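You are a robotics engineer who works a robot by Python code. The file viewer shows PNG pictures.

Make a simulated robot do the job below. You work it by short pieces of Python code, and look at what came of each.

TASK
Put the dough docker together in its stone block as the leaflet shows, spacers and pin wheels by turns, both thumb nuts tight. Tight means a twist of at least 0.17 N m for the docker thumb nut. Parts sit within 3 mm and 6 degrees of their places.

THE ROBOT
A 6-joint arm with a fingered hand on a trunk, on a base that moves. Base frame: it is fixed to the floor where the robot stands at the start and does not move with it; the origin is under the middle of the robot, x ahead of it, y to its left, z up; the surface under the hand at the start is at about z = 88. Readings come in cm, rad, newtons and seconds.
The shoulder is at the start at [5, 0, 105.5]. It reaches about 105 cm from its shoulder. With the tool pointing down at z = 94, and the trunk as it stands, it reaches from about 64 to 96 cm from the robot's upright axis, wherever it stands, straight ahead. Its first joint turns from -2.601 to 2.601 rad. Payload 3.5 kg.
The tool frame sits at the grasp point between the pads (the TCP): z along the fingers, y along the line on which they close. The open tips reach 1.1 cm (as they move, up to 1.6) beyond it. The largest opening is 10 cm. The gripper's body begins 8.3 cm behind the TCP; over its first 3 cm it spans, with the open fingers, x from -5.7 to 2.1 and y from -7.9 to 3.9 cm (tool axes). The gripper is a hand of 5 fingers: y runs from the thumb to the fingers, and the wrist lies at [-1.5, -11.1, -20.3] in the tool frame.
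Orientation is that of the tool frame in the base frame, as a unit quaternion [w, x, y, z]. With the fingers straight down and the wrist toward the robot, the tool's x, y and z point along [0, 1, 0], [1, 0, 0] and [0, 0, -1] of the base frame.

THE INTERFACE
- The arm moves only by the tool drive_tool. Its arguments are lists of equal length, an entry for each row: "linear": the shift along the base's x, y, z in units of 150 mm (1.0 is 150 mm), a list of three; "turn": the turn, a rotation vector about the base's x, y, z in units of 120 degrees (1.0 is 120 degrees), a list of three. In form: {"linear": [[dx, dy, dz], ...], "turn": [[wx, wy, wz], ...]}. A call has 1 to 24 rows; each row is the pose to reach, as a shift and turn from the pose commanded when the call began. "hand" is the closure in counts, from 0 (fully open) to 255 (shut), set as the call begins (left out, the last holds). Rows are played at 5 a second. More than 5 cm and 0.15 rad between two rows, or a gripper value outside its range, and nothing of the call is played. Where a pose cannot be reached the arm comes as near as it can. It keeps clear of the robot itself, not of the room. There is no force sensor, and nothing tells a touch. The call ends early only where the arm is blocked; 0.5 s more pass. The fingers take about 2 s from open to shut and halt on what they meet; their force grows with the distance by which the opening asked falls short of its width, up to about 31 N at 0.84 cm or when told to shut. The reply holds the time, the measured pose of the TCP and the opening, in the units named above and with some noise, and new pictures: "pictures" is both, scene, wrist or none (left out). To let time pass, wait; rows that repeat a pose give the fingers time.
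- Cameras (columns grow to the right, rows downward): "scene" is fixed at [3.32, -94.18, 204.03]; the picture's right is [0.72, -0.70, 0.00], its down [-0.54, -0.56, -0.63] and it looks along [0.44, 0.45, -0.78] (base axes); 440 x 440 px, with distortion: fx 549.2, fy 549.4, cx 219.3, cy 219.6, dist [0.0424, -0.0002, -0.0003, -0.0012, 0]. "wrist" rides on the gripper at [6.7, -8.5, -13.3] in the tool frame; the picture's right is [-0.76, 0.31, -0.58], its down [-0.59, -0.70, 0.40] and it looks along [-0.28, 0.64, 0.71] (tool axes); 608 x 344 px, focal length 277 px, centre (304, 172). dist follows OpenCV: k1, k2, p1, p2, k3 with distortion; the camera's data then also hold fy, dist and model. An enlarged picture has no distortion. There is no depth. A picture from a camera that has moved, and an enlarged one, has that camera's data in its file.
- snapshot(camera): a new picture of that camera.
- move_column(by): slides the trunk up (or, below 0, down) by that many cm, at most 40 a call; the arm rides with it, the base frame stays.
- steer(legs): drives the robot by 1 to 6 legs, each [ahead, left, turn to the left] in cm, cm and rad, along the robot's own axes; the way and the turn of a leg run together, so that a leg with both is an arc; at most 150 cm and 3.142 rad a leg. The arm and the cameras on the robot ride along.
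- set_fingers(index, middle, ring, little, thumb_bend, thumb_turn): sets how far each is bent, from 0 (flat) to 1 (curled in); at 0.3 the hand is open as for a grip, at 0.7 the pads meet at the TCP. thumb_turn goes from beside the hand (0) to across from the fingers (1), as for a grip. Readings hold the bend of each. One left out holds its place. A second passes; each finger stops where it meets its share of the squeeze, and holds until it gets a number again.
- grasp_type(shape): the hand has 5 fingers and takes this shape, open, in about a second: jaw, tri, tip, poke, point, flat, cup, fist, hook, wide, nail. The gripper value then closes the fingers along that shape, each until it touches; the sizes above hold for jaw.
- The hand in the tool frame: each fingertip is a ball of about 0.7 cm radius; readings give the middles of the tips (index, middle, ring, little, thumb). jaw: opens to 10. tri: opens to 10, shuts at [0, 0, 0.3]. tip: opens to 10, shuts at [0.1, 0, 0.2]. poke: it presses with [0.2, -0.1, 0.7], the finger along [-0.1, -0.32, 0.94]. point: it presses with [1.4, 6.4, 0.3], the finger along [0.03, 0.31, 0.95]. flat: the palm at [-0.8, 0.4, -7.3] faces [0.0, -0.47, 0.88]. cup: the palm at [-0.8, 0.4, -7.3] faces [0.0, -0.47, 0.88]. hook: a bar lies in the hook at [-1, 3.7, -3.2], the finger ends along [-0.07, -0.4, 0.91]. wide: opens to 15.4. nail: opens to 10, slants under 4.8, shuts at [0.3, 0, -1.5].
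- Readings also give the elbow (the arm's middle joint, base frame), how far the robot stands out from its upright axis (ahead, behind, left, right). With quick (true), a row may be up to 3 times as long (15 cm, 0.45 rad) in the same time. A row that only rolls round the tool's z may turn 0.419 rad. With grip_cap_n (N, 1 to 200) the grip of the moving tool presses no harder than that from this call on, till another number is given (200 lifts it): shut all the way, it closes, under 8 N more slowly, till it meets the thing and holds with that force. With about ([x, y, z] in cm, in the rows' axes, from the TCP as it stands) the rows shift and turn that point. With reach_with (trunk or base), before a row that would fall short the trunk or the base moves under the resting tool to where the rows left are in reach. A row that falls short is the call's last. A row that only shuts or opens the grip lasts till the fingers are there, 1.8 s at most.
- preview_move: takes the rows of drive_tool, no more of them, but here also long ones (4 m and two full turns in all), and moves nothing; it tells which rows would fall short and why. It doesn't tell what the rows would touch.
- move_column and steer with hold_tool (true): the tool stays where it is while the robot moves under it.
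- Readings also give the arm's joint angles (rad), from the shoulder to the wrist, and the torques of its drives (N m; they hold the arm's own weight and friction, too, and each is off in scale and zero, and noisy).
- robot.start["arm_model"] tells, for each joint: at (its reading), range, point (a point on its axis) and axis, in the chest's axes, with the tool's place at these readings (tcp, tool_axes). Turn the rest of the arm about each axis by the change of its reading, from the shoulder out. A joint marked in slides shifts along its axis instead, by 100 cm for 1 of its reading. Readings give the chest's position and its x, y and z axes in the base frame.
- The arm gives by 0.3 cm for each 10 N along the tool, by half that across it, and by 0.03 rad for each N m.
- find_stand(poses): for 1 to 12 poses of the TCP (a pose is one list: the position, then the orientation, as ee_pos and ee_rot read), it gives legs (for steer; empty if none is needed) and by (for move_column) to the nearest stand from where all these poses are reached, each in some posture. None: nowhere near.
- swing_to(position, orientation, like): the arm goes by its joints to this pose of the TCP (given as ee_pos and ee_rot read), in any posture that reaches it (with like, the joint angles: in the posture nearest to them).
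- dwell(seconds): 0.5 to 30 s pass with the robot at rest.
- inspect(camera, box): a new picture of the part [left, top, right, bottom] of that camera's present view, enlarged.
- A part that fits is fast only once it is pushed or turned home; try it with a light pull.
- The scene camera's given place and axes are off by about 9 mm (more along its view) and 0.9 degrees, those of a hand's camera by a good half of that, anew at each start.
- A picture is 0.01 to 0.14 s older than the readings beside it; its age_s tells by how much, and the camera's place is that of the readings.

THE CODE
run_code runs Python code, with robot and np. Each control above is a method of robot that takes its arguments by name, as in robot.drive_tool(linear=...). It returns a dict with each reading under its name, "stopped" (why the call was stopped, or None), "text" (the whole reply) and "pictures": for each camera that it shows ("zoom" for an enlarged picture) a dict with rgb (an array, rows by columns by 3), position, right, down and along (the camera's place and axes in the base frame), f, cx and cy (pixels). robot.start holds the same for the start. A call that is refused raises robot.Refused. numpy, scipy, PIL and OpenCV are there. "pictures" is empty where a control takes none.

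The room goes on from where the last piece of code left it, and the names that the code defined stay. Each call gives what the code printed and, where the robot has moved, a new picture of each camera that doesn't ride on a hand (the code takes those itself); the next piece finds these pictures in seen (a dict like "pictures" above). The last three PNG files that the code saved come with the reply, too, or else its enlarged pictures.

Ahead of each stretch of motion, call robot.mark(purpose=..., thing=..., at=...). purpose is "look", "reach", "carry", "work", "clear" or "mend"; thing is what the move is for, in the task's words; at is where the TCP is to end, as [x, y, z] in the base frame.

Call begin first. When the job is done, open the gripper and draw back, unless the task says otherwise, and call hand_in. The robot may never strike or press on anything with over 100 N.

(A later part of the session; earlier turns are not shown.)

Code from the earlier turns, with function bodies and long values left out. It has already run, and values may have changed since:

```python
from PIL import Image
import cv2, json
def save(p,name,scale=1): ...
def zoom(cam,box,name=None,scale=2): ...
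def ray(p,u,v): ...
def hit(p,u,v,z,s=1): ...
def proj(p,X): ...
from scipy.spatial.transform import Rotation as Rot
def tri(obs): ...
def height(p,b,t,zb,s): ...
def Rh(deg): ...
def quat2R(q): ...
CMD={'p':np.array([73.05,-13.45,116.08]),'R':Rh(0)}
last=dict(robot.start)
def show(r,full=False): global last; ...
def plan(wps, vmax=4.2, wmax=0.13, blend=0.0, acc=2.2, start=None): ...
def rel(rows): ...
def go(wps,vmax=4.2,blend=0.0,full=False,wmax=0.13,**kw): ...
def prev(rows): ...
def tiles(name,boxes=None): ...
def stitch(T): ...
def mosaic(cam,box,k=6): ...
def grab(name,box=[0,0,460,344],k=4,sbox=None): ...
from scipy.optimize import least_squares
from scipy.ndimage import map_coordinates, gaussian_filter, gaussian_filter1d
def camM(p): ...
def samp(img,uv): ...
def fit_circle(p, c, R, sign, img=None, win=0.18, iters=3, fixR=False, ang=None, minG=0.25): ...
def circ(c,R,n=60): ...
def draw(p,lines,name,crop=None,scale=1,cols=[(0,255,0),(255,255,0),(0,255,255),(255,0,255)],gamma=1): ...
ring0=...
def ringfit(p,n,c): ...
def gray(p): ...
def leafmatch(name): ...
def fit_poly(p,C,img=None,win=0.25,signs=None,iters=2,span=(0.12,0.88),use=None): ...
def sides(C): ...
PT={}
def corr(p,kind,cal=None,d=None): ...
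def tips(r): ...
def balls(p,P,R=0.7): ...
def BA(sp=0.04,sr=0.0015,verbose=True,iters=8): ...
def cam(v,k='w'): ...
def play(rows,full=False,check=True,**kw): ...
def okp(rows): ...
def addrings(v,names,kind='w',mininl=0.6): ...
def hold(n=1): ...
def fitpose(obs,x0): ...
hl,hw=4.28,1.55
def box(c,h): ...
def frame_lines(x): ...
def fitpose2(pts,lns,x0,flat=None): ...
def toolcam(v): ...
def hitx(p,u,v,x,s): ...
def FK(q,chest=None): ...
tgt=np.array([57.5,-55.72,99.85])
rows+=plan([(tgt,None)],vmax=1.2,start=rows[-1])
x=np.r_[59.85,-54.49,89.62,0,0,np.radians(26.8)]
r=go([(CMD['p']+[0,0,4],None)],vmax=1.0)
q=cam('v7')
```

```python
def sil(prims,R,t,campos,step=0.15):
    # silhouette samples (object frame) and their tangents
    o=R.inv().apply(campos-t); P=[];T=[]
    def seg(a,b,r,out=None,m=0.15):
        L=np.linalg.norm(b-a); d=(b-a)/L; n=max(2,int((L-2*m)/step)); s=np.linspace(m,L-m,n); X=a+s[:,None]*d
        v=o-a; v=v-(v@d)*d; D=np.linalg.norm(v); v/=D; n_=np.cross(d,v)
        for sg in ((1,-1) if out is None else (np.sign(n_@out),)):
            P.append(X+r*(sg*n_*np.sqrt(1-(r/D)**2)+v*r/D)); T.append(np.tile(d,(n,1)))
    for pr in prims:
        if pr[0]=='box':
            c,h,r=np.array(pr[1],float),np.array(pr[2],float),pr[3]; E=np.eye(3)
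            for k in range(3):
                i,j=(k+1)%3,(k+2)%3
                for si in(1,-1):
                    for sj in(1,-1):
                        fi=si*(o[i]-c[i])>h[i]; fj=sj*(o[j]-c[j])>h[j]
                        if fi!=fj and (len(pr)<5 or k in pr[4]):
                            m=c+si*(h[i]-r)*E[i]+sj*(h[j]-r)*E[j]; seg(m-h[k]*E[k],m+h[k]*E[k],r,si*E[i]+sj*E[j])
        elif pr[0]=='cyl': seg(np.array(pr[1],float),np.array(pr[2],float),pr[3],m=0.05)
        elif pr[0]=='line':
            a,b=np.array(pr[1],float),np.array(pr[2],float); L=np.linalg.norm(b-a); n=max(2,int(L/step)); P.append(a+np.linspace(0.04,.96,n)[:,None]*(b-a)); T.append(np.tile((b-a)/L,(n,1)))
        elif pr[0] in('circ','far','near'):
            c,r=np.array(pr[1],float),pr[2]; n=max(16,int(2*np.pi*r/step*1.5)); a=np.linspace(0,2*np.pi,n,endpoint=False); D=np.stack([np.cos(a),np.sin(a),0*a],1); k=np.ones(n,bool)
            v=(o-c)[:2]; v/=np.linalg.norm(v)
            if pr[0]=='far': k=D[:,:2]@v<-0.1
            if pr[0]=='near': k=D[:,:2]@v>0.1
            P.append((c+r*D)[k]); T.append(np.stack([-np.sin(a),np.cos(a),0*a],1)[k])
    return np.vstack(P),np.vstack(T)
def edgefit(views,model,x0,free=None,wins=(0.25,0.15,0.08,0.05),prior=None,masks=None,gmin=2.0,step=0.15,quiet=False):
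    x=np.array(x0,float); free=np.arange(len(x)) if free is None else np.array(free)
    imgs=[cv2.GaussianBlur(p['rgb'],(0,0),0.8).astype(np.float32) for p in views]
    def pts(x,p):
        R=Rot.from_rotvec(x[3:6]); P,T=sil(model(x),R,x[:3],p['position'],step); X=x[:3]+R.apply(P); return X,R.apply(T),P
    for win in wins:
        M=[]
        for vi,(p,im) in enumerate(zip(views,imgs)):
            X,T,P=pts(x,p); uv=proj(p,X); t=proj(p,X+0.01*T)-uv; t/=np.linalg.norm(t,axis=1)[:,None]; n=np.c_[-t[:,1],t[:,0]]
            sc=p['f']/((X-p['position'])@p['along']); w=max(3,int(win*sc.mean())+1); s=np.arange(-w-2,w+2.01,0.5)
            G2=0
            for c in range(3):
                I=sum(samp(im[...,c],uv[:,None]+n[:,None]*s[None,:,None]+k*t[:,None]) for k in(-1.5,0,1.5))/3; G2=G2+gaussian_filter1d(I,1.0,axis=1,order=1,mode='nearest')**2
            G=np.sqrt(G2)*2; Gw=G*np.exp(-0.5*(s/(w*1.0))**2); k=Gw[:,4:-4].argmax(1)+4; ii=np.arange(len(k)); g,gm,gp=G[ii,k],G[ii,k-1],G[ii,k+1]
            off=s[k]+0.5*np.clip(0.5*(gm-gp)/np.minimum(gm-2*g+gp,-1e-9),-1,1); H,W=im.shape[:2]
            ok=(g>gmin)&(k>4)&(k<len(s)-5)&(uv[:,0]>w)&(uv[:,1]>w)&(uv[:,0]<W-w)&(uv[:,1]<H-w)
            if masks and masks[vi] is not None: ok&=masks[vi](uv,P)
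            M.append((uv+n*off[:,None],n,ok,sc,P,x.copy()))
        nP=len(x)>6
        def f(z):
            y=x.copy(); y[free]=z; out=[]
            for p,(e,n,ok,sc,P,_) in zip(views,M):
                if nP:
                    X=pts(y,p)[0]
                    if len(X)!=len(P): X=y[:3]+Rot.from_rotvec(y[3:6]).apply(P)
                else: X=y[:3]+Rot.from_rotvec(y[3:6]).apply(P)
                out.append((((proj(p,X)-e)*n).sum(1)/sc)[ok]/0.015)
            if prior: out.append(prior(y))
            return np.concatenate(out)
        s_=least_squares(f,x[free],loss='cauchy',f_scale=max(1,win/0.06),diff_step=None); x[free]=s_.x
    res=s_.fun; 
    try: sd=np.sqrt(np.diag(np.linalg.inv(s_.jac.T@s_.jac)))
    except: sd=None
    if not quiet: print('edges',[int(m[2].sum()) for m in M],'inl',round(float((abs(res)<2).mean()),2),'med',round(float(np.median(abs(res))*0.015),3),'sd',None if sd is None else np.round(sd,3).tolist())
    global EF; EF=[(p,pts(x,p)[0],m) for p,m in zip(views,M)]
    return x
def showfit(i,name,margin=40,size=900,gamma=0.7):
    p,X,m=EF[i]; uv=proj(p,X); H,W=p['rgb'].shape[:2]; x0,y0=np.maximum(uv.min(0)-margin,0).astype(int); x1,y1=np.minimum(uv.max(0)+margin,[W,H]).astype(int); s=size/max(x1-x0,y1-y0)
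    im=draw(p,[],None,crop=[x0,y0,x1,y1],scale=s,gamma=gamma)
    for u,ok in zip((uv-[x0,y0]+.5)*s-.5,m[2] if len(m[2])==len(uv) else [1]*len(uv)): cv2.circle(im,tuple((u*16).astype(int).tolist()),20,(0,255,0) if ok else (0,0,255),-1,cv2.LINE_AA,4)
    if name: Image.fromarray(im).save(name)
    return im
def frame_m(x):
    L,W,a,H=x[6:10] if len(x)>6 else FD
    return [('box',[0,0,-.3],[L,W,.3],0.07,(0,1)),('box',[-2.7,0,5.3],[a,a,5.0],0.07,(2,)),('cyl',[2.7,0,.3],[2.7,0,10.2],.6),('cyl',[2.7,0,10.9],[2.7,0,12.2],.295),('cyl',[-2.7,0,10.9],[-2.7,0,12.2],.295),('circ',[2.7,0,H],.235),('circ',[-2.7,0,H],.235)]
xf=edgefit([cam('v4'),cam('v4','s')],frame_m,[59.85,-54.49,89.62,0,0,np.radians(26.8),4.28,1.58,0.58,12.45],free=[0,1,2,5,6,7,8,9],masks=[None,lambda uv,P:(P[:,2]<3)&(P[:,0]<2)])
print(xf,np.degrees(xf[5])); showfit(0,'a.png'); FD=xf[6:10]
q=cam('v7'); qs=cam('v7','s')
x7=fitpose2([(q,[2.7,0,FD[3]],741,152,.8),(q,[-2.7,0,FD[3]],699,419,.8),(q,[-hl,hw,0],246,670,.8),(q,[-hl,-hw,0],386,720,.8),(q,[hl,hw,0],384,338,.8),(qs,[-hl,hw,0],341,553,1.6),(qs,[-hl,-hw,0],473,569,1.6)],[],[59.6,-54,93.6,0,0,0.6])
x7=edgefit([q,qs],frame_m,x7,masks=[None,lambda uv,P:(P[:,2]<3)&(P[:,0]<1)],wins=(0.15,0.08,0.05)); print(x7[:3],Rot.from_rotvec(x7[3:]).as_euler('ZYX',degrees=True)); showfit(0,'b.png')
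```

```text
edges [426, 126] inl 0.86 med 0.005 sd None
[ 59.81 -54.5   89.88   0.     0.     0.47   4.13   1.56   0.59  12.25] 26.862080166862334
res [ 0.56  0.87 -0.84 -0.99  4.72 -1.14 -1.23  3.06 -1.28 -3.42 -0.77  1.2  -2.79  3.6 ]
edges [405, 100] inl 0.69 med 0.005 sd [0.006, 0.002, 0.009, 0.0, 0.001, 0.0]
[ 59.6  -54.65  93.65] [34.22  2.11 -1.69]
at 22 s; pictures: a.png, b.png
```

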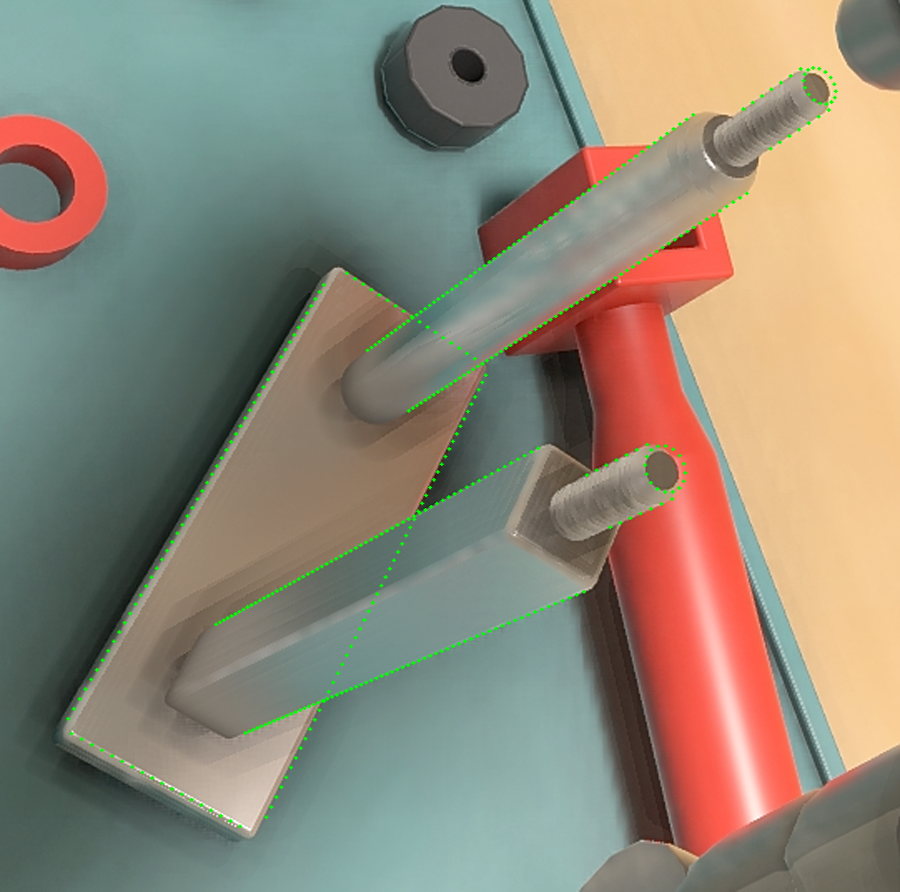

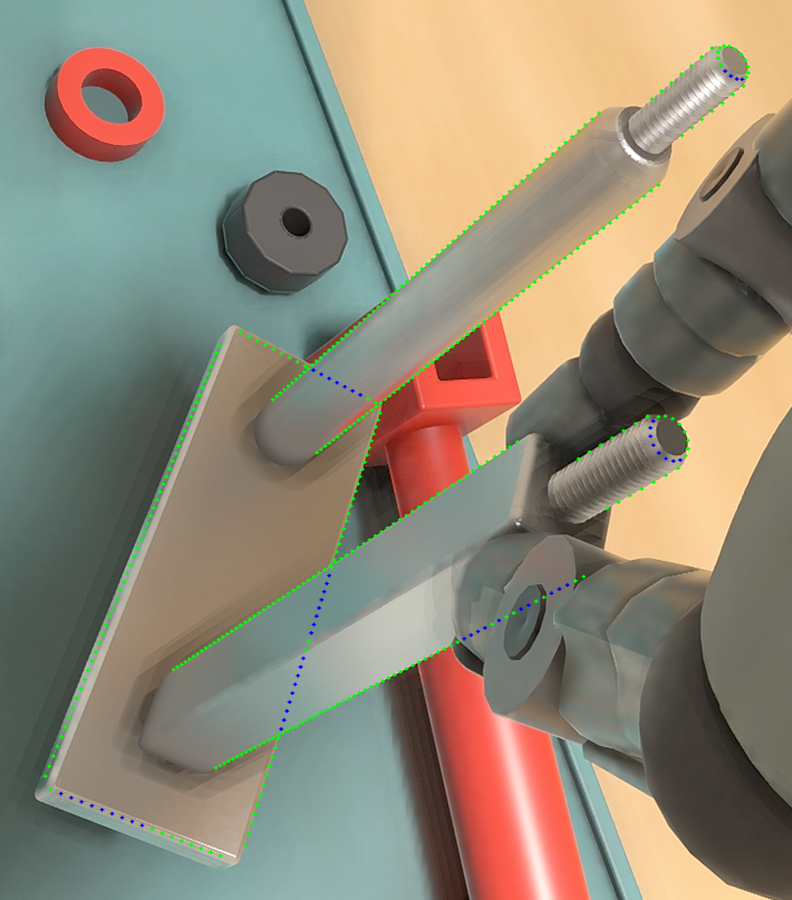

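```python
def frame_m(x):
    L,W,a,H=x[6:10] if len(x)>6 else FD
    return [('box',[0,0,-.3],[L,W,.3],0.07,(0,1)),('box',[-2.7,0,5.3],[a,a,5.0],0.07,(2,)),('cyl',[2.7,0,.3],[2.7,0,10.2],.6),('cyl',[2.7,0,10.9],[2.7,0,12.2],.295),('cyl',[-2.7,0,10.9],[-2.7,0,12.2],.295),('circ',[2.7,0,H],.2),('circ',[-2.7,0,H],.2)]
xf=edgefit([cam('v4'),cam('v4','s')],frame_m,[59.81,-54.5,89.6,0,0,np.radians(26.86),4.3,1.6,0.59,12.5],free=[0,1,5,6,7,8,9],masks=[None,lambda uv,P:(P[:,2]<3)&(P[:,0]<2)],wins=(0.08,0.05,0.04))
print(xf,np.degrees(xf[5])); showfit(0,'a.png'); FD=xf[6:10]
x7=fitpose2([(q,[2.7,0,FD[3]],741,152,.8),(q,[-2.7,0,FD[3]],699,419,.8),(q,[-hl,hw,0],246,670,.8),(q,[-hl,-hw,0],386,720,.8),(q,[hl,hw,0],384,338,.8),(qs,[-hl,hw,0],341,553,1.6),(qs,[-hl,-hw,0],473,569,1.6)],[],[59.6,-54,93.6,0,0,0.6])
x7=edgefit([q],frame_m,x7,wins=(0.08,0.05,0.04)); print(x7[:3],Rot.from_rotvec(x7[3:]).as_euler('ZYX',degrees=True)); showfit(0,'b.png')
def inhand(x,r):
    Ri=quat2R(r['ee_rot']).inv(); return Ri.apply(x[:3]-np.array(r['ee_pos'])), Ri*Rot.from_rotvec(x[3:6])
ph,Rhh=inhand(x7,last); print(ph)
def toolfor(ph,Rhh,p,R):
    Rt=R*Rhh.inv(); return np.array(p)-Rt.apply(ph),Rt
pt_,Rt_=toolfor(ph,Rhh,[81.47,-5.45,91.1],Rot.from_euler('z',75.2,degrees=True)); print(pt_,Rt_.as_matrix())
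```

```text
edges [443, 130] inl 0.89 med 0.005 sd [0.003, 0.001, 0.0, 0.004, 0.002, 0.001, 0.008]
[ 59.81 -54.5   89.6    0.     0.     0.47   4.29   1.6    0.59  12.46] 26.84580850927093
res [ 1.9  -0.94 -1.26 -0.28  4.68 -1.47 -2.33  1.76 -1.68 -2.1   0.5   2.96 -1.6   5.04]
edges [430] inl 0.98 med 0.003 sd [0.005, 0.002, 0.01, 0.0, 0.001, 0.0]
[ 59.61 -54.66  93.49] [34.23  2.03 -1.78]
[ 0.13  2.4  10.3 ]
[ 80.9   -8.11 101.32] [[-0.93  0.38 -0.02]
 [ 0.38  0.93  0.04]
 [ 0.03  0.03 -1.  ]]
at 22 s; pictures: a.png, b.png
```

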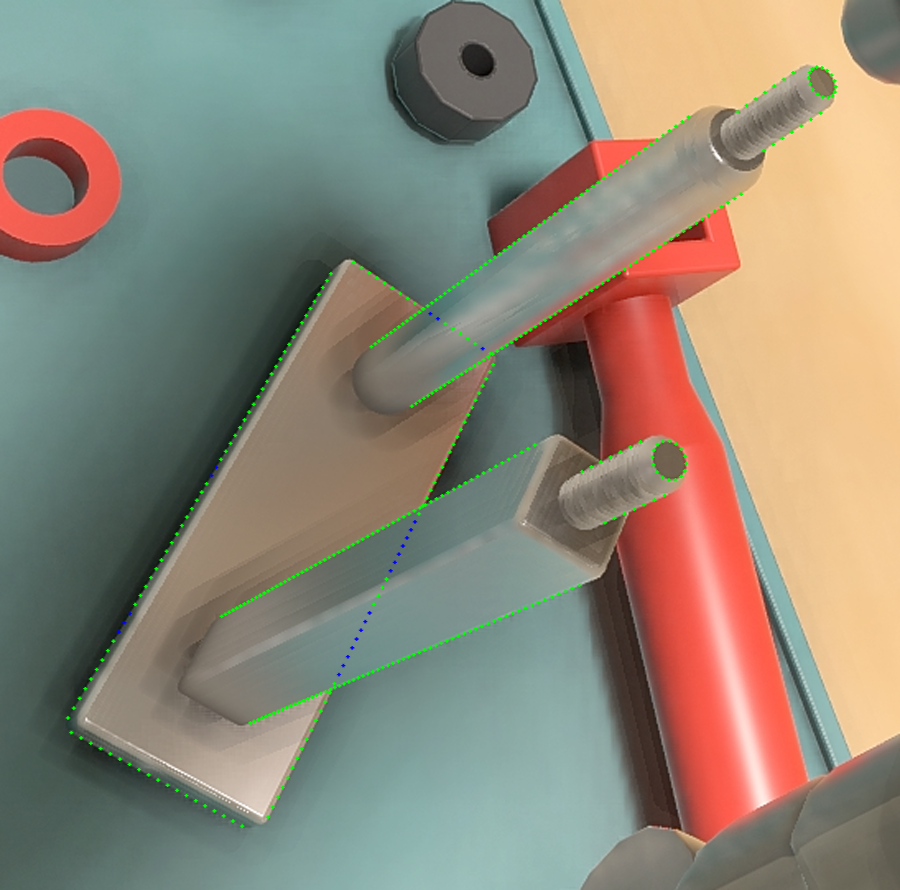

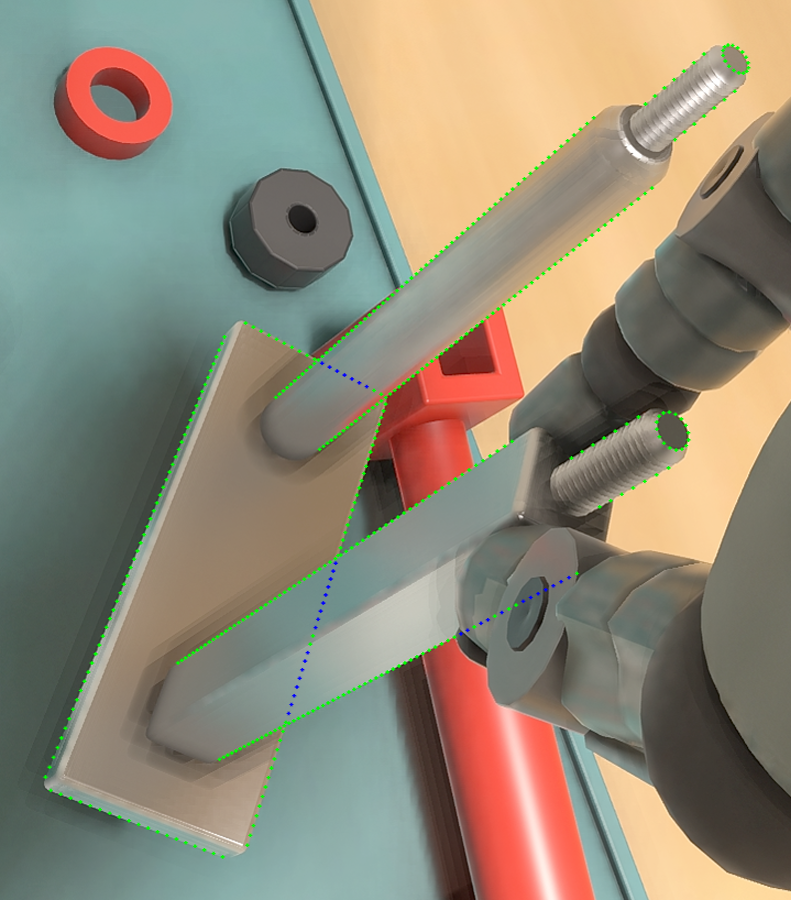

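```python
pt_,Rt_=toolfor(ph,Rhh,[81.47,-5.45,92.25],Rot.from_euler('z',75.2,degrees=True))
rows=plan([([57.8,-53.5,105.0],Rh(27.5),2.0),(pt_+[-1.0,-2.5,1.8],Rot.from_euler('z',-2,degrees=True)*Rt_,3.6),(pt_,Rt_,1.0)],blend=1.2)
print(len(rows)); r=play(rows); print(r['fingertips'])
V=grab('v8',box=[100,60,400,344],k=5,sbox=[160,100,235,190]); q=cam('v8'); qs=cam('v8','s')
def objpose(ph,Rhh,r):
    Rt=quat2R(r['ee_rot']); return np.r_[np.array(r['ee_pos'])+Rt.apply(ph),(Rt*Rhh).as_rotvec()]
x8=edgefit([q],frame_m,objpose(ph,Rhh,r)); print(x8[:3],Rot.from_rotvec(x8[3:]).as_euler('ZYX',degrees=True)); showfit(0,'a.png',margin=260,size=1100)
draw(qs,frame_lines(x8),'b.png',scale=1.7,cols=[(0,255,0)])
```

```text
19
Traceback (most recent call last):
  File "code31", line 4, in <module>
    print(len(rows)); r=play(rows); print(r['fingertips'])
                        ~~~~^^^^^^
  File "code15", line 7, in play
    if 'fall short' in t: raise RuntimeError(t)
                          ^^^^^^^^^^^^^^^^^^^^^
RuntimeError: would fall short: row 5, 6, 7, 8, 9, 10, 11, 12, 13, 14, 15, 16, 17, 18, 19 (row 5: the arm would meet the robot's body; short by 0.4 cm and 0.0 rad; another posture of the arm reaches the last pose; with reach_with the robot looks for a place from which the rows are in reach)
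fingertips at the last pose, as now bent (base frame): [[81.1, -7.0, 102.2], [81.2, -10.0, 107.3], [82.4, -11.0, 107.9], [83.4, -11.1, 108.6], [80.7, -9.0, 102.3]]
at 22 s; pictures: scene
```

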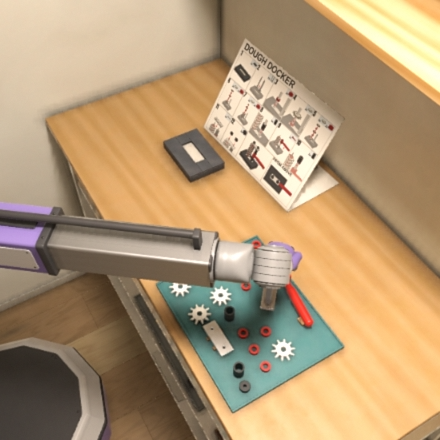

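```python
def Rz(d): return Rot.from_euler('z',d,degrees=True)
rows=plan([([58.0,-53.0,104.6],Rh(26),2.0),([68,-34,104.4],Rz(-33)*Rt_,3.8),(pt_+[-1.0,-2.5,1.3],Rz(-4)*Rt_,3.8),(pt_,Rt_,1.0)],blend=1.2)
print(len(rows)); r=play(rows); print(r['fingertips'])
V=grab('v8',box=[100,60,400,344],k=5,sbox=[160,100,235,190]); q=cam('v8'); qs=cam('v8','s')
def objpose(ph,Rhh,r):
    Rt=quat2R(r['ee_rot']); return np.r_[np.array(r['ee_pos'])+Rt.apply(ph),(Rt*Rhh).as_rotvec()]
x8=edgefit([q],frame_m,objpose(ph,Rhh,r)); print(x8[:3],Rot.from_rotvec(x8[3:]).as_euler('ZYX',degrees=True)); showfit(0,'a.png',margin=260,size=1100)
draw(qs,frame_lines(x8),'b.png',scale=1.7,cols=[(0,255,0)])
```

```text
18
t 26.4 pos [80.94, -8.11, 102.41] err [ 0.04  0.   -0.06] rot(deg) [-0.22 -0.03 -0.11] w 0.65 stopped None
[[0.23, 1.07, 0.29], [-0.77, -1.45, -4.91], [-2.3, -1.92, -5.49], [-3.16, -1.65, -6.27], [-0.19, -0.92, 0.25]]
edges [415] inl 0.85 med 0.009 sd [0.007, 0.006, 0.018, 0.0, 0.001, 0.001]
[81.46 -5.63 92.02] [81.3   1.72 -1.55]
at 26 s; pictures: scene, a.png, b.png
```

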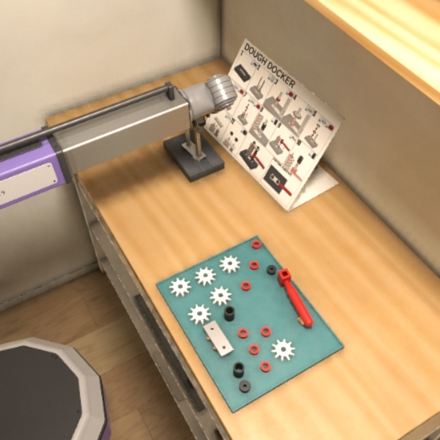

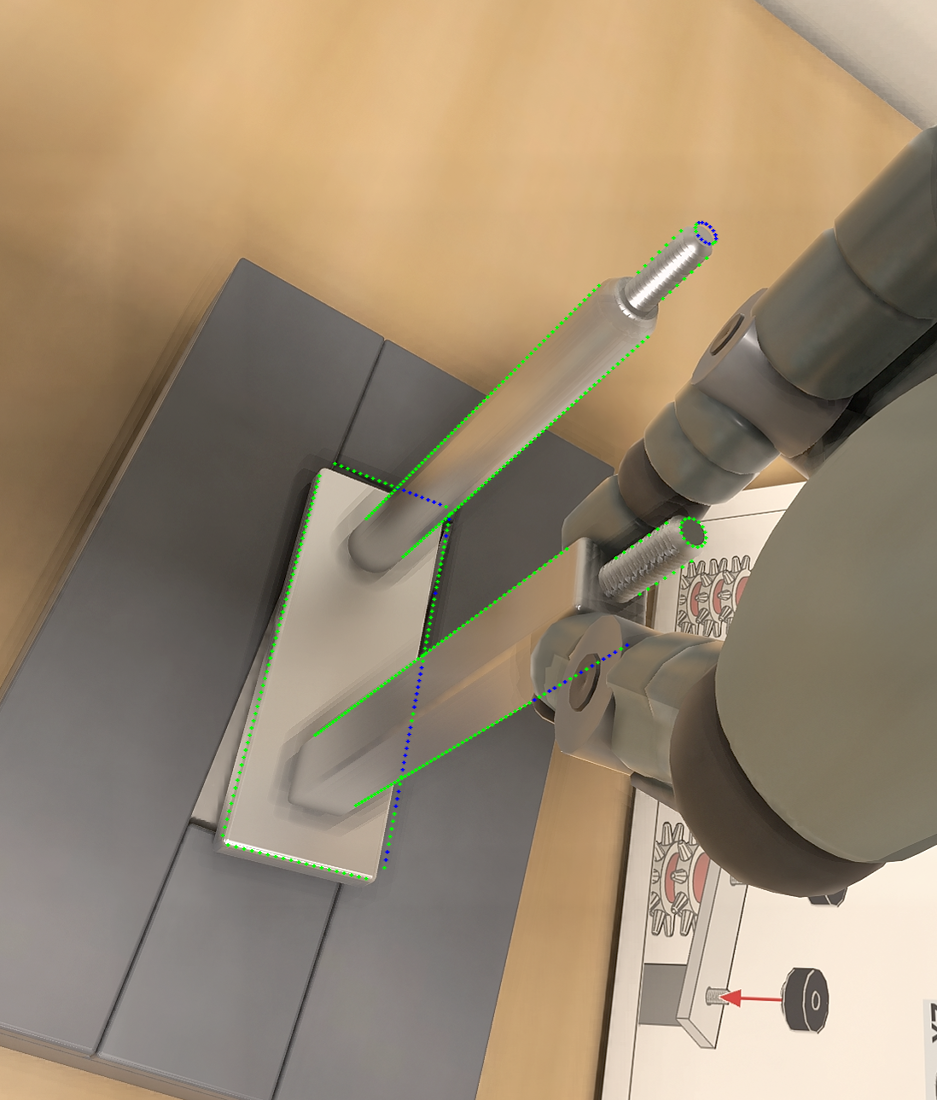

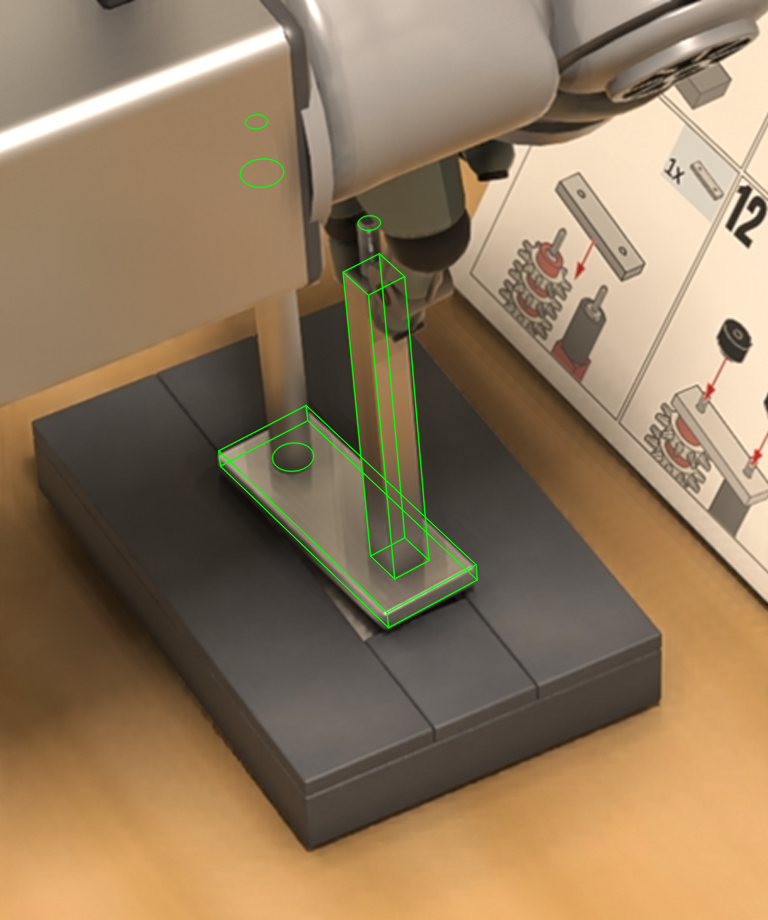

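```python
SC1=mosaic('scene',[150,228,350,418]); s1=corr(SC1,'s')
draw(s1,[circ(PT[n],0.65) for n in ring0],'c.png',scale=0.85,cols=[(0,255,0)])
draw(q,[],'a.png',crop=[100,380,1200,1420],gamma=0.7,scale=0.95)
```

```text
at 26 s; pictures: c.png, a.png
```

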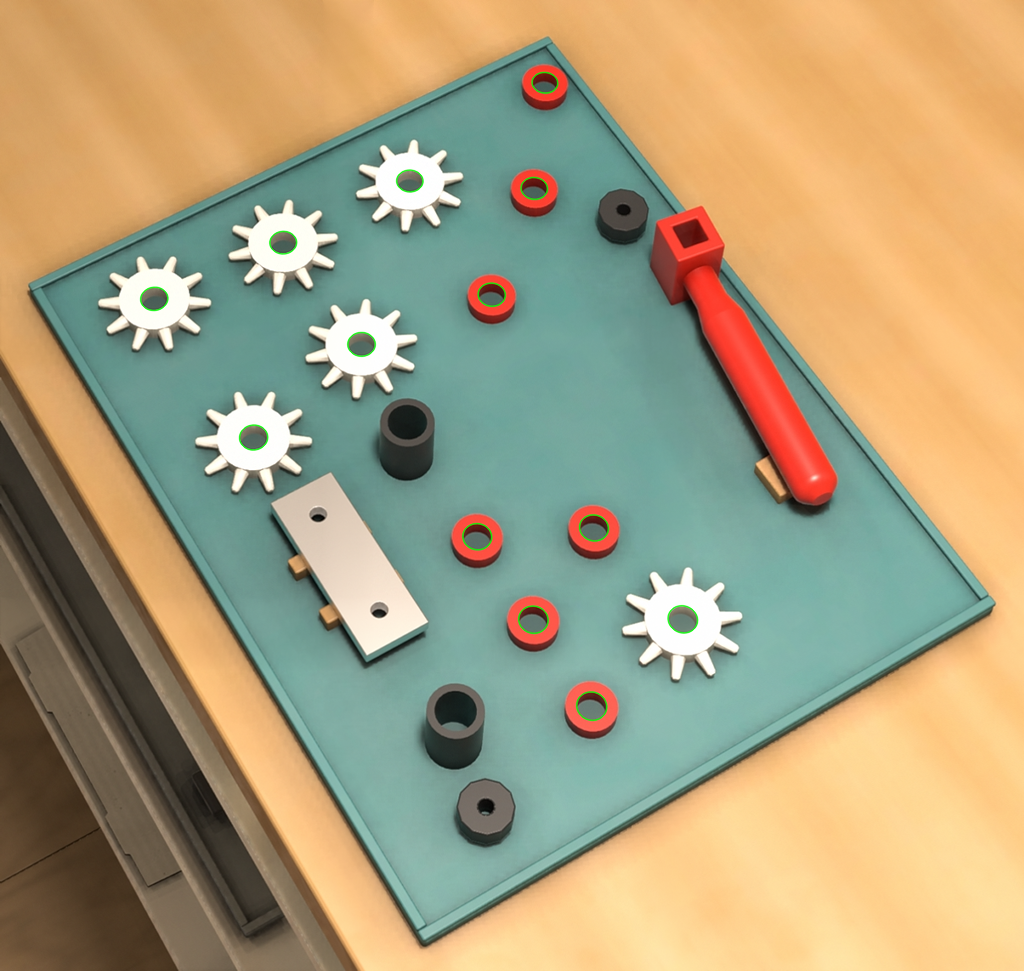

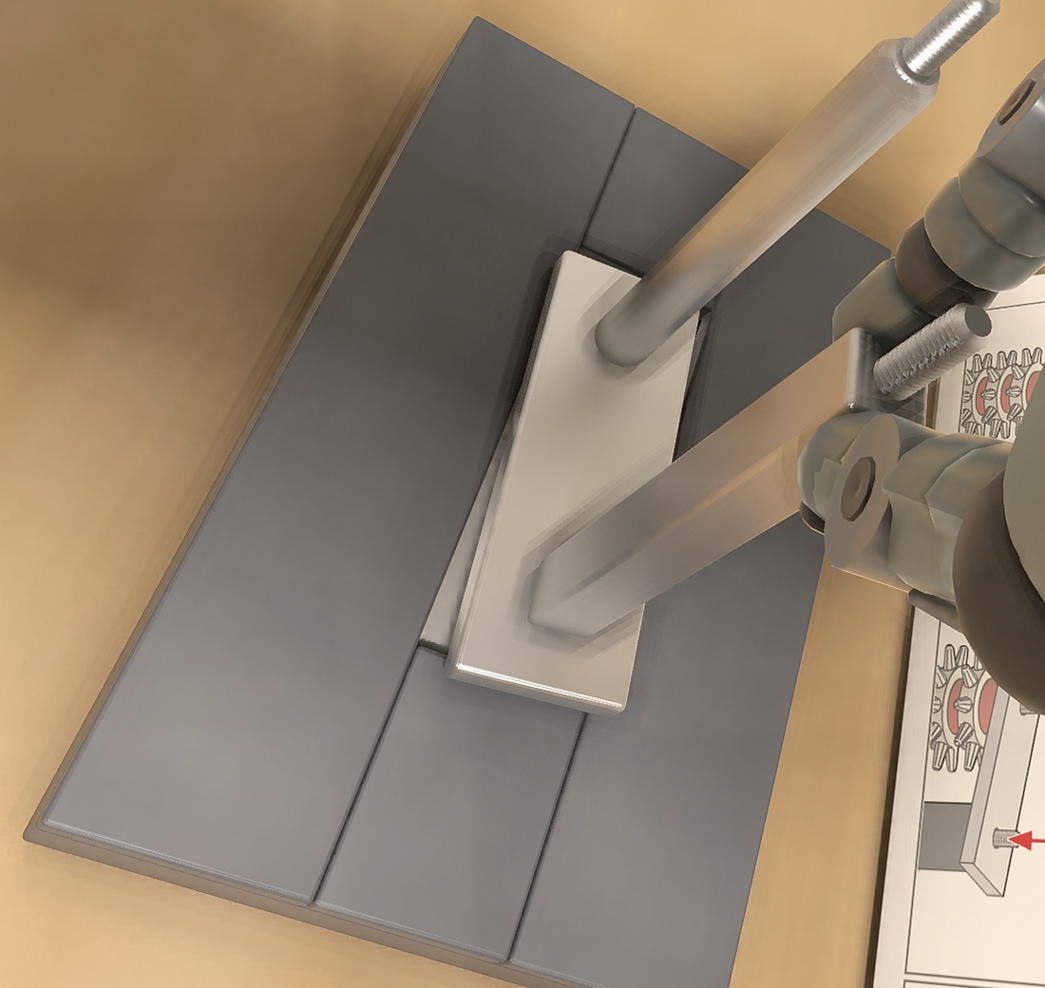

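```python
def block_m(x):
    L,W=x[6:8] if len(x)>6 else BD
    return [('box',[0,0,-1.35],[L,W,1.35],0.07)]
xb=edgefit([cam('v0','s'),cam('v0')],block_m,[81.47,-5.45,91.11,0,0,np.radians(75.2),8.5,5.8],free=[0,1,2,5,6,7],wins=(0.15,0.08,0.05),step=0.3); print(xb,np.degrees(xb[5])); BD=xb[6:8]; XB=xb[:6].copy()
off=np.array([100,380])
def P_(u,v): return tuple((np.array([u,v])+.5)/.95-.5+off)+(1,)
x8=fitpose2([(q,[-2.7,0,FD[3]],*P_(978,321)),(q,[-hl,hw,0],*P_(454,665)),(q,[-hl,-hw,0],*P_(627,706)),(q,[hl,hw,0],*P_(566,250)),(qs,[-hl,hw,0],386,612,1.7),(qs,[-hl,-hw,0],475,565,1.7),(qs,[hl,hw,0],219,452,1.7),(qs,[-2.7,0,FD[3]],369,223,1.7)],[],x8)
x8=edgefit([q],frame_m,x8,wins=(0.08,0.05,0.04)); print(x8[:3],Rot.from_rotvec(x8[3:]).as_euler('ZYX',degrees=True)); showfit(0,'a.png')
x8s=edgefit([qs],frame_m,x8,wins=(0.1,0.08),free=[0,1,5],masks=[lambda uv,P:(P[:,2]<5)]); print(x8s[:3],Rot.from_rotvec(x8s[3:]).as_euler('ZYX',degrees=True))
def blk_lines(x):
    L,W=BD; r=0.03
    return [('line',[-L+.3,W-r,-r],[L-.3,W-r,-r]),('line',[L-r,W-.3,-r],[L-r,-W+.3,-r]),('line',[-L+.3,-W+r,-r],[0,-W+r,-r]),('line',[-L+r,W-.3,-r],[-L+r,-W+.3,-r])]
xb8=edgefit([q],blk_lines,XB,wins=(0.2,0.1,0.05),free=[0,1,2,5],step=0.3); print(xb8[:3],np.degrees(xb8[5])); showfit(0,'b.png')
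for u in [(420,643),(312,903),(583,715),(509,960),(636,107),(581,246),(717,295)]:
    X=hit(q,*P_(*u)[:2],xb8[2]-0.05); print(Rot.from_rotvec(xb8[3:]).inv().apply(X-xb8[:3]))
```

```text
edges [200, 198] inl 0.75 med 0.009 sd [0.003, 0.002, 0.005, 0.0, 0.002, 0.002]
[81.47 -5.4  91.02  0.    0.    1.31  8.53  5.85] 75.22103392481466
res [-0.19 -0.38  3.23  1.37 -2.43  1.45  1.43 -3.42 -0.14  2.16 -0.16  2.01 -1.11  2.59 -0.51 -1.23]
edges [433] inl 0.99 med 0.003 sd [0.004, 0.004, 0.01, 0.0, 0.001, 0.0]
[81.31 -5.79 92.  ] [80.99  2.51 -1.02]
edges [227] inl 0.86 med 0.013 sd [0.005, 0.006, 0.001]
[81.35 -5.71 92.  ] [80.9   2.51 -1.02]
edges [142] inl 0.96 med 0.003 sd [0.002, 0.003, 0.006, 0.0]
[81.51 -5.36 90.98] 75.24166685049514
[-4.36  1.63 -0.05]
[-8.5   1.67 -0.05]
[-4.52 -1.66 -0.05]
[-8.48 -1.72 -0.05]
[ 8.47  1.66 -0.05]
[ 4.38  1.63 -0.05]
[ 4.88 -1.68 -0.05]
at 26 s; pictures: a.png, b.png
```

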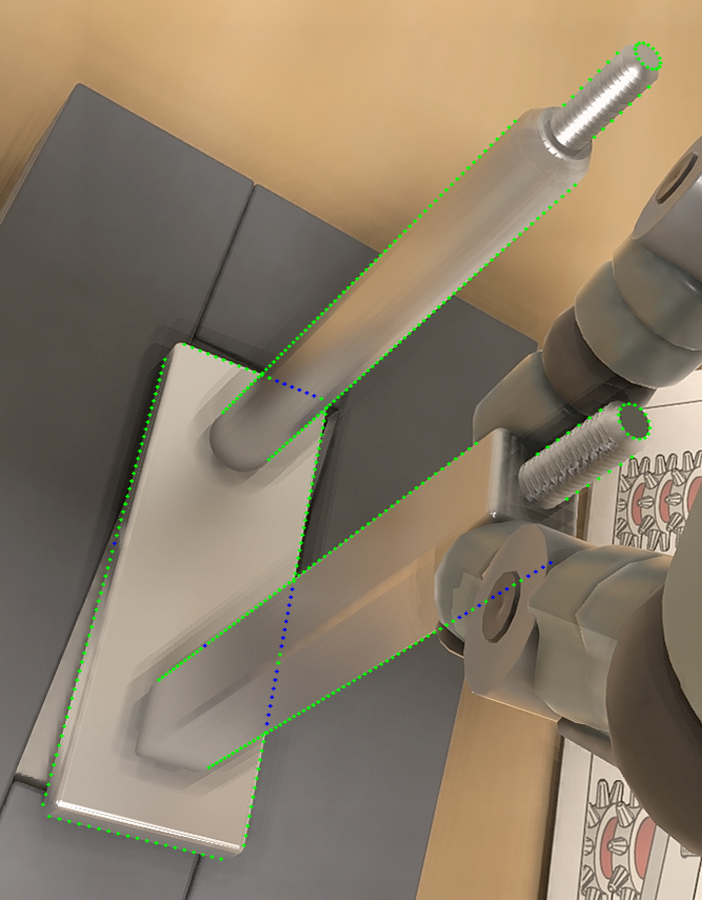

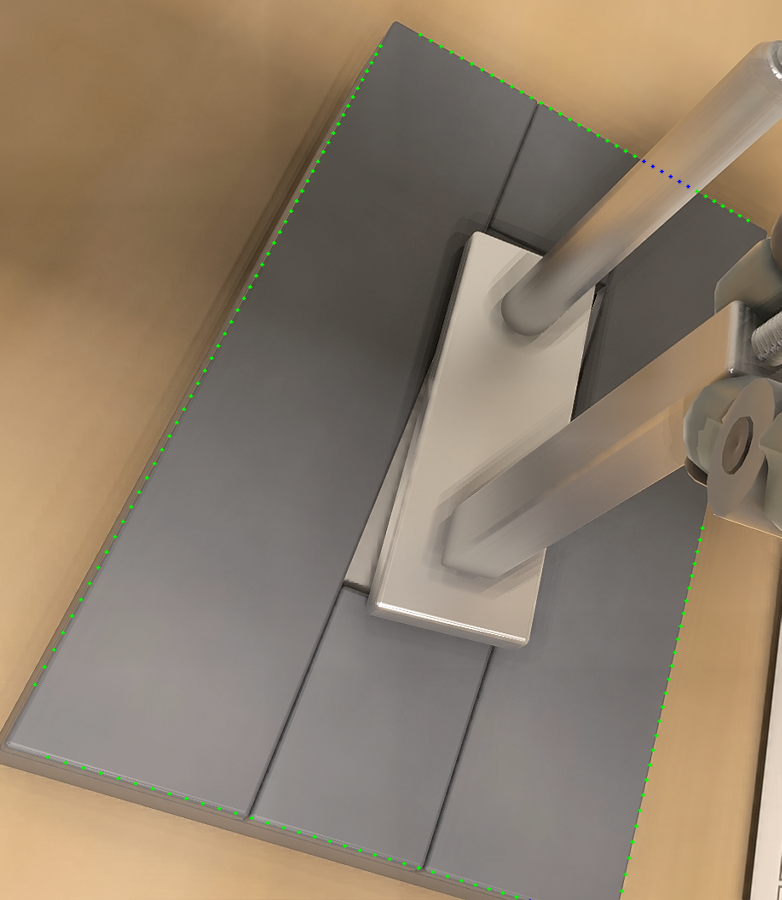

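```python
def moved(x,p,R):
    # tool command that takes a held thing from pose x to (p,R)
    dR=R*Rot.from_rotvec(x[3:6]).inv(); return np.array(p)+dR.apply(np.array(last['ee_pos'])-x[:3])+(CMD['p']-np.array(last['ee_pos'])), dR*CMD['R']
ph,Rhh=inhand(x8,last)
p_,R_=moved(x8,[81.51,-5.36,91.85],Rz(75.24)); print(p_-CMD['p'])
r=go([(p_,R_)],vmax=0.3,wmax=0.035)
def frame_check(name):
    V=grab(name,box=[100,100,400,344],k=5,sbox=[160,110,233,183]); q=cam(name); qs=cam(name,'s')
    x=edgefit([q],frame_m,objpose(ph,Rhh,last),wins=(0.12,0.08,0.05,0.04)); print('frame',x[:3],Rot.from_rotvec(x[3:]).as_euler('ZYX',degrees=True)); showfit(0,'a.png',margin=100)
    xb=edgefit([q],blk_lines,XB,wins=(0.2,0.1,0.05),free=[0,1,2,5],step=0.3); print('block',xb[:3],np.degrees(xb[5]))
    print('offset in block axes',Rot.from_rotvec(xb[3:]).inv().apply(x[:3]-xb[:3]))
    draw(qs,[],'b.png',scale=2); return x,xb
x9,xb9=frame_check('v9')
```

```text
[ 0.03 -0.01 -0.27]
t 27.7 pos [80.91, -8.12, 102.16] err [-0.02 -0.   -0.04] rot(deg) [-0.31 -0.08 -0.14] w 0.65 stopped None
edges [234] inl 0.73 med 0.017 sd [0.007, 0.006, 0.02, 0.001, 0.001, 0.001]
frame [81.5  -5.3  91.52] [75.31  0.46  0.95]
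edges [133] inl 0.98 med 0.007 sd [0.003, 0.004, 0.007, 0.001]
block [81.32 -5.47 91.52] 75.17627859801009
offset in block axes [ 0.21 -0.13  0.  ]
at 28 s; pictures: scene, a.png, b.png
```

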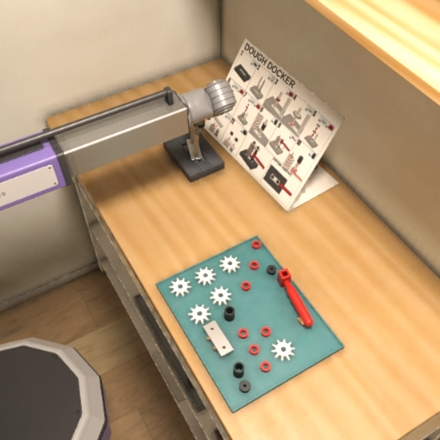

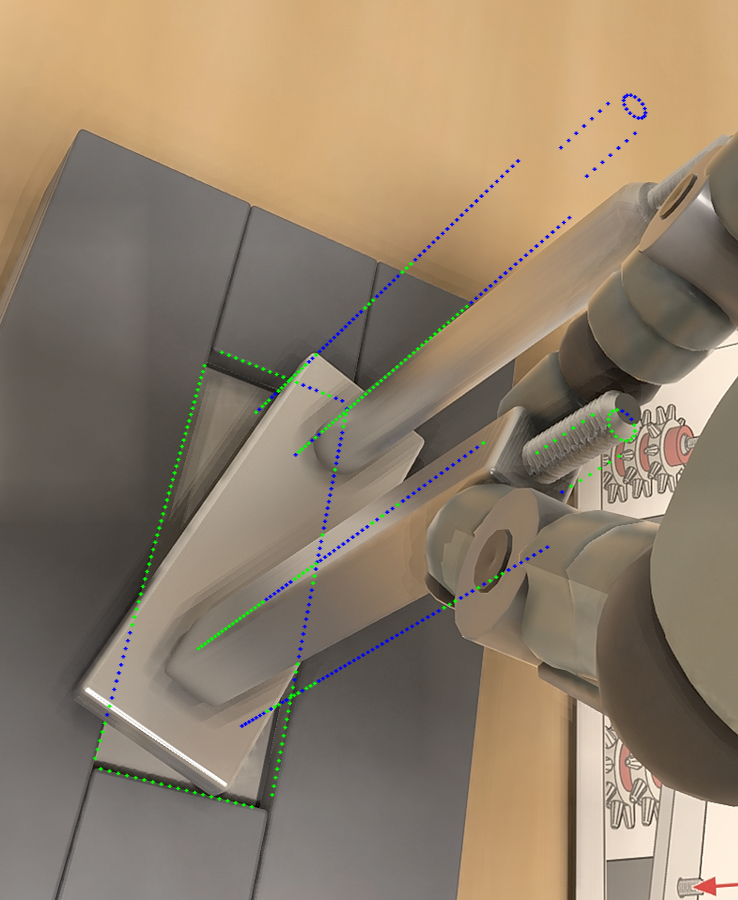

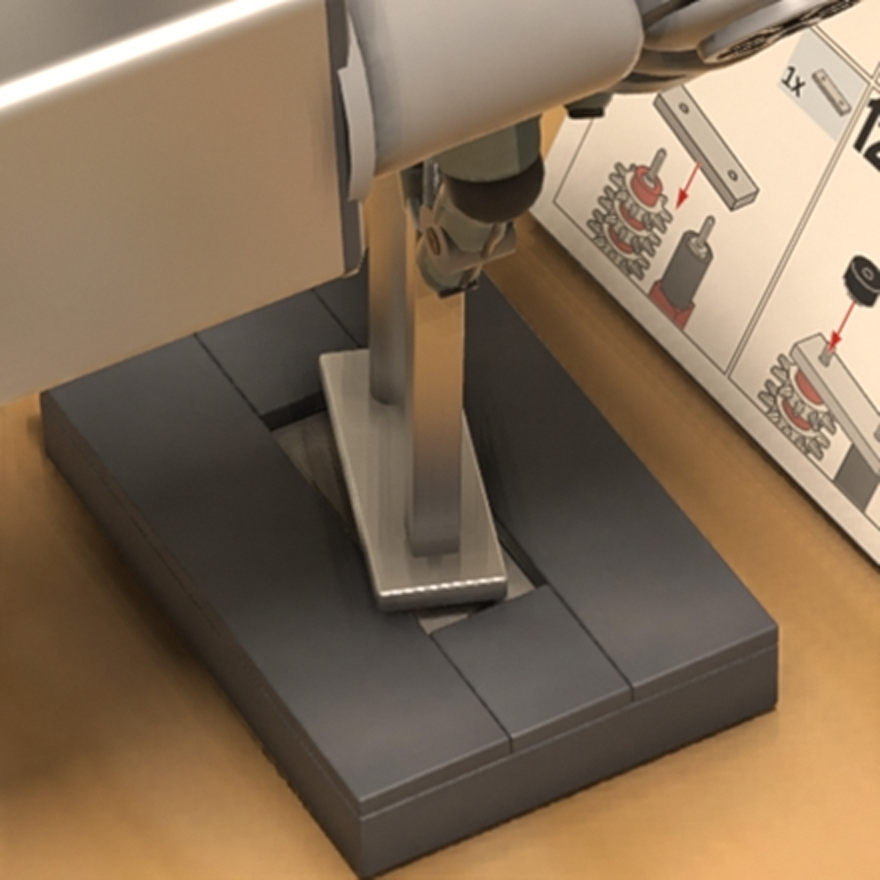

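```python
print(last['fingertips'],last['bend'],last['joint torques'])
V=grab('v9b',box=[150,100,400,344],k=5,sbox=[160,110,233,183]); q=cam('v9b'); qs=cam('v9b','s')
draw(q,balls(q,tips(last)[[0,4]]),'a.png',scale=0.8,gamma=0.7); draw(qs,[],'b.png',scale=2)
```

```text
[[0.11, 1.1, 0.24], [-0.77, -1.45, -4.91], [-2.3, -1.92, -5.49], [-3.16, -1.65, -6.27], [0.17, -0.91, 0.19]] [0.67, 1.0, 1.0, 1.0, 0.68, 1.0] [0.28, 19.59, -0.19, -0.74, 1.48, -0.19, -0.03]
at 28 s; pictures: a.png, b.png
```

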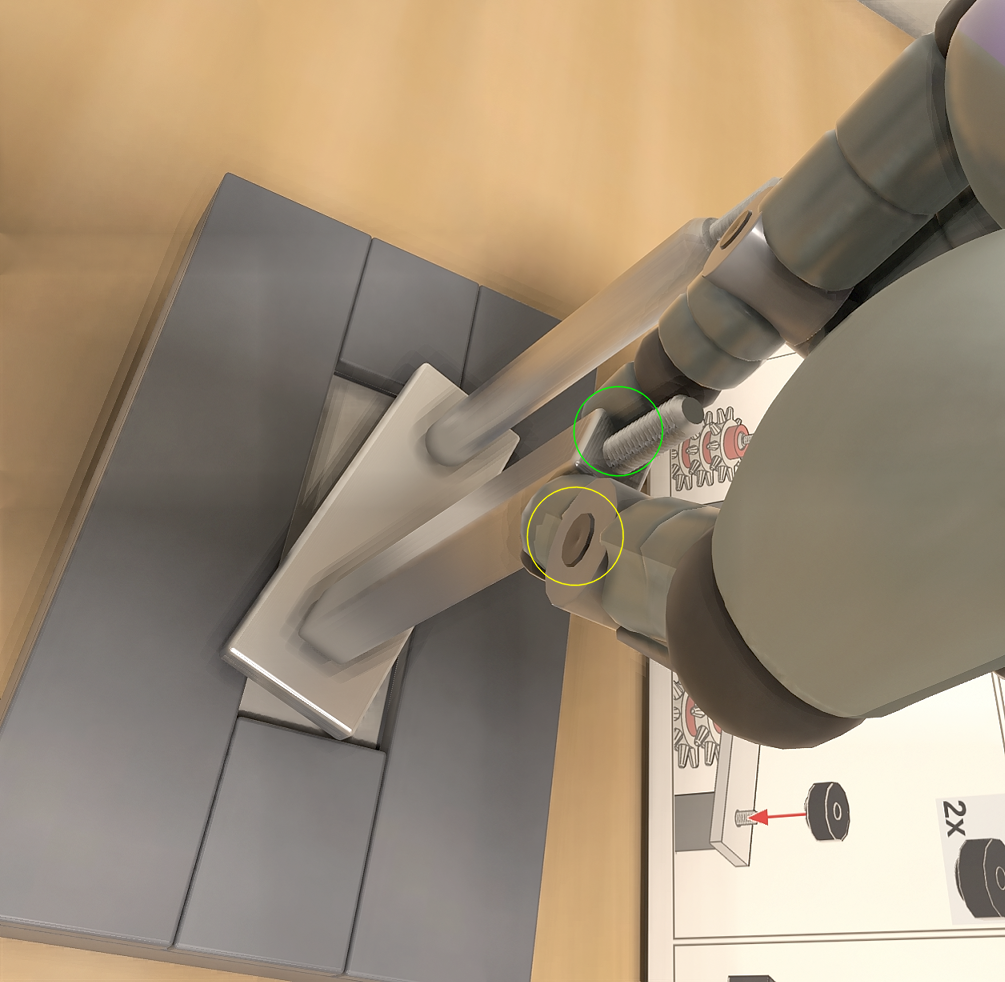

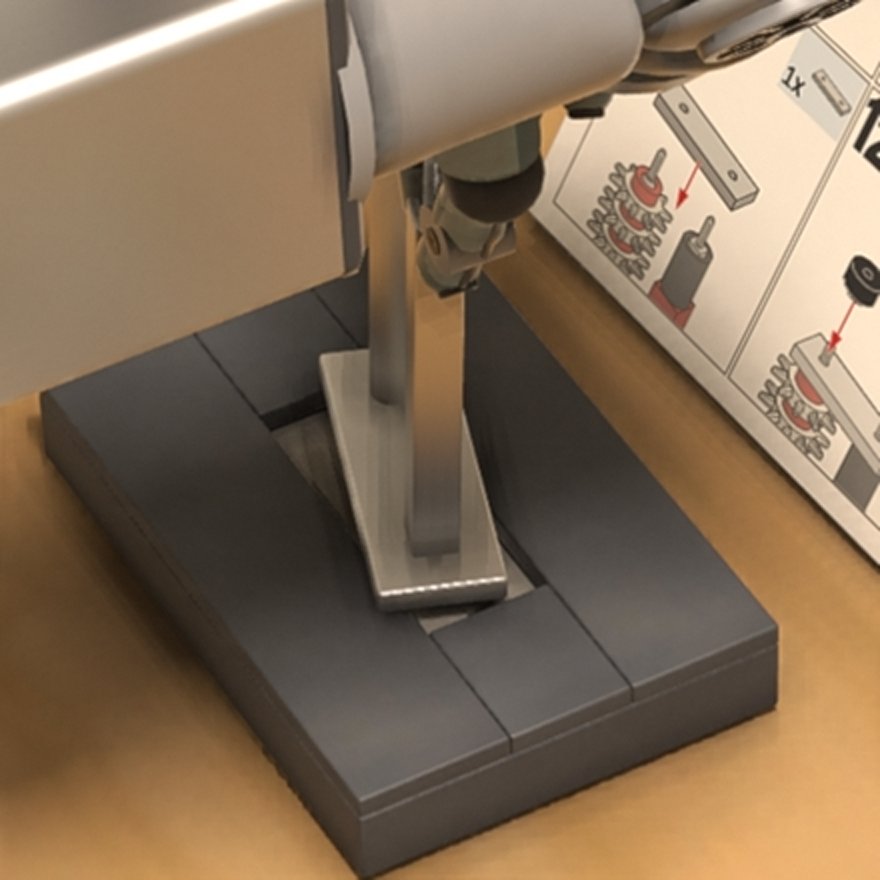

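```python
x9=fitpose2([(q,[-2.7,0,FD[3]],693,411,.8),(q,[-hl,hw,0],229,648,.8),(q,[-hl,-hw,0],352,733,.8),(q,[hl,hw,0],424,363,.8),(q,[hl,-hw,0],519,434,.8),(qs,[-hl,hw,0],378,593,2),(qs,[-hl,-hw,0],507,579,2),(qs,[hl,hw,0],319,353,2)],[],x8)
x9=edgefit([q],frame_m,x9,wins=(0.08,0.05,0.04)); print(x9[:3],Rot.from_rotvec(x9[3:]).as_euler('ZYX',degrees=True))
r=play(hold(4),hand=255,grip_cap_n=12,check=False); print(r['fingertips'],r['bend'])
def multifit(q,model,x,dy=(-20,-15,-10,-5,0,5,10,15,20),piv=[-2.7,0,10]):
    best=None; R=Rot.from_rotvec(x[3:6]); c=x[:3]+R.apply(piv)
    for d in dy:
        R2=Rz(d)*R; y=np.r_[c-R2.apply(piv),R2.as_rotvec()]
        try: y=edgefit([q],model,y,wins=(0.35,0.2,0.1,0.05,0.04),quiet=True)
        except Exception: continue
        p,X,m=EF[0]
        if len(X)!=len(m[0]): continue
        res=((proj(p,X)-m[0])*m[1]).sum(1)/m[3]; sc=((abs(res)<0.015)&m[2]).sum()
        if best is None or sc>best[0]: best=(sc,y)
    print('score',best[0]); return edgefit([q],model,best[1],wins=(0.05,0.04))
def frame_check(name,x,dy=(-10,-5,0,5,10)):
    V=grab(name,box=[100,100,400,344],k=5,sbox=[160,110,233,183]); q=cam(name); qs=cam(name,'s')
    x=multifit(q,frame_m,x,dy); print('frame',x[:3],Rot.from_rotvec(x[3:]).as_euler('ZYX',degrees=True)); showfit(0,'a.png',margin=100)
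    xb=edgefit([q],blk_lines,XB,wins=(0.2,0.1,0.05),free=[0,1,5],step=0.3); print('block',xb[:3],np.degrees(xb[5]))
    print('offset in block axes',Rot.from_rotvec(xb[3:]).inv().apply(x[:3]-xb[:3]))
    draw(qs,[],'b.png',scale=2); return x,xb
x10,xb10=frame_check('v10',x9,(-5,0,5,10,15,20))
```

```text
res [-0.51  0.19  0.97  0.49 -0.67 -0.35  0.81 -1.05 -2.53  2.16  1.25 -1.86 -0.23 -2.56 -0.31 -1.99]
edges [404] inl 0.96 med 0.003 sd [0.005, 0.004, 0.011, 0.0, 0.001, 0.0]
[81.94 -5.28 92.14] [56.67 -0.87  1.99]
t 29.0 pos [80.9, -8.12, 102.12] err [-0.03 -0.   -0.08] rot(deg) [-0.12 -0.25 -0.15] w 0.18 stopped None
[[0.22, 0.86, 0.24], [-0.77, -1.45, -4.91], [-2.3, -1.92, -5.49], [-3.16, -1.65, -6.27], [0.19, -1.26, 0.44]] [0.69, 1.0, 1.0, 1.0, 0.68, 1.0]
score 124
edges [238] inl 0.74 med 0.014 sd [0.009, 0.008, 0.025, 0.001, 0.002, 0.001]
frame [82.54 -5.28 91.76] [56.05 -0.19 -0.38]
edges [115] inl 0.97 med 0.004 sd [0.003, 0.002, 0.001]
block [81.51 -5.36 91.02] 75.20398554791839
offset in block axes [ 0.33 -0.97  0.74]
at 29 s; pictures: scene, a.png, b.png
```

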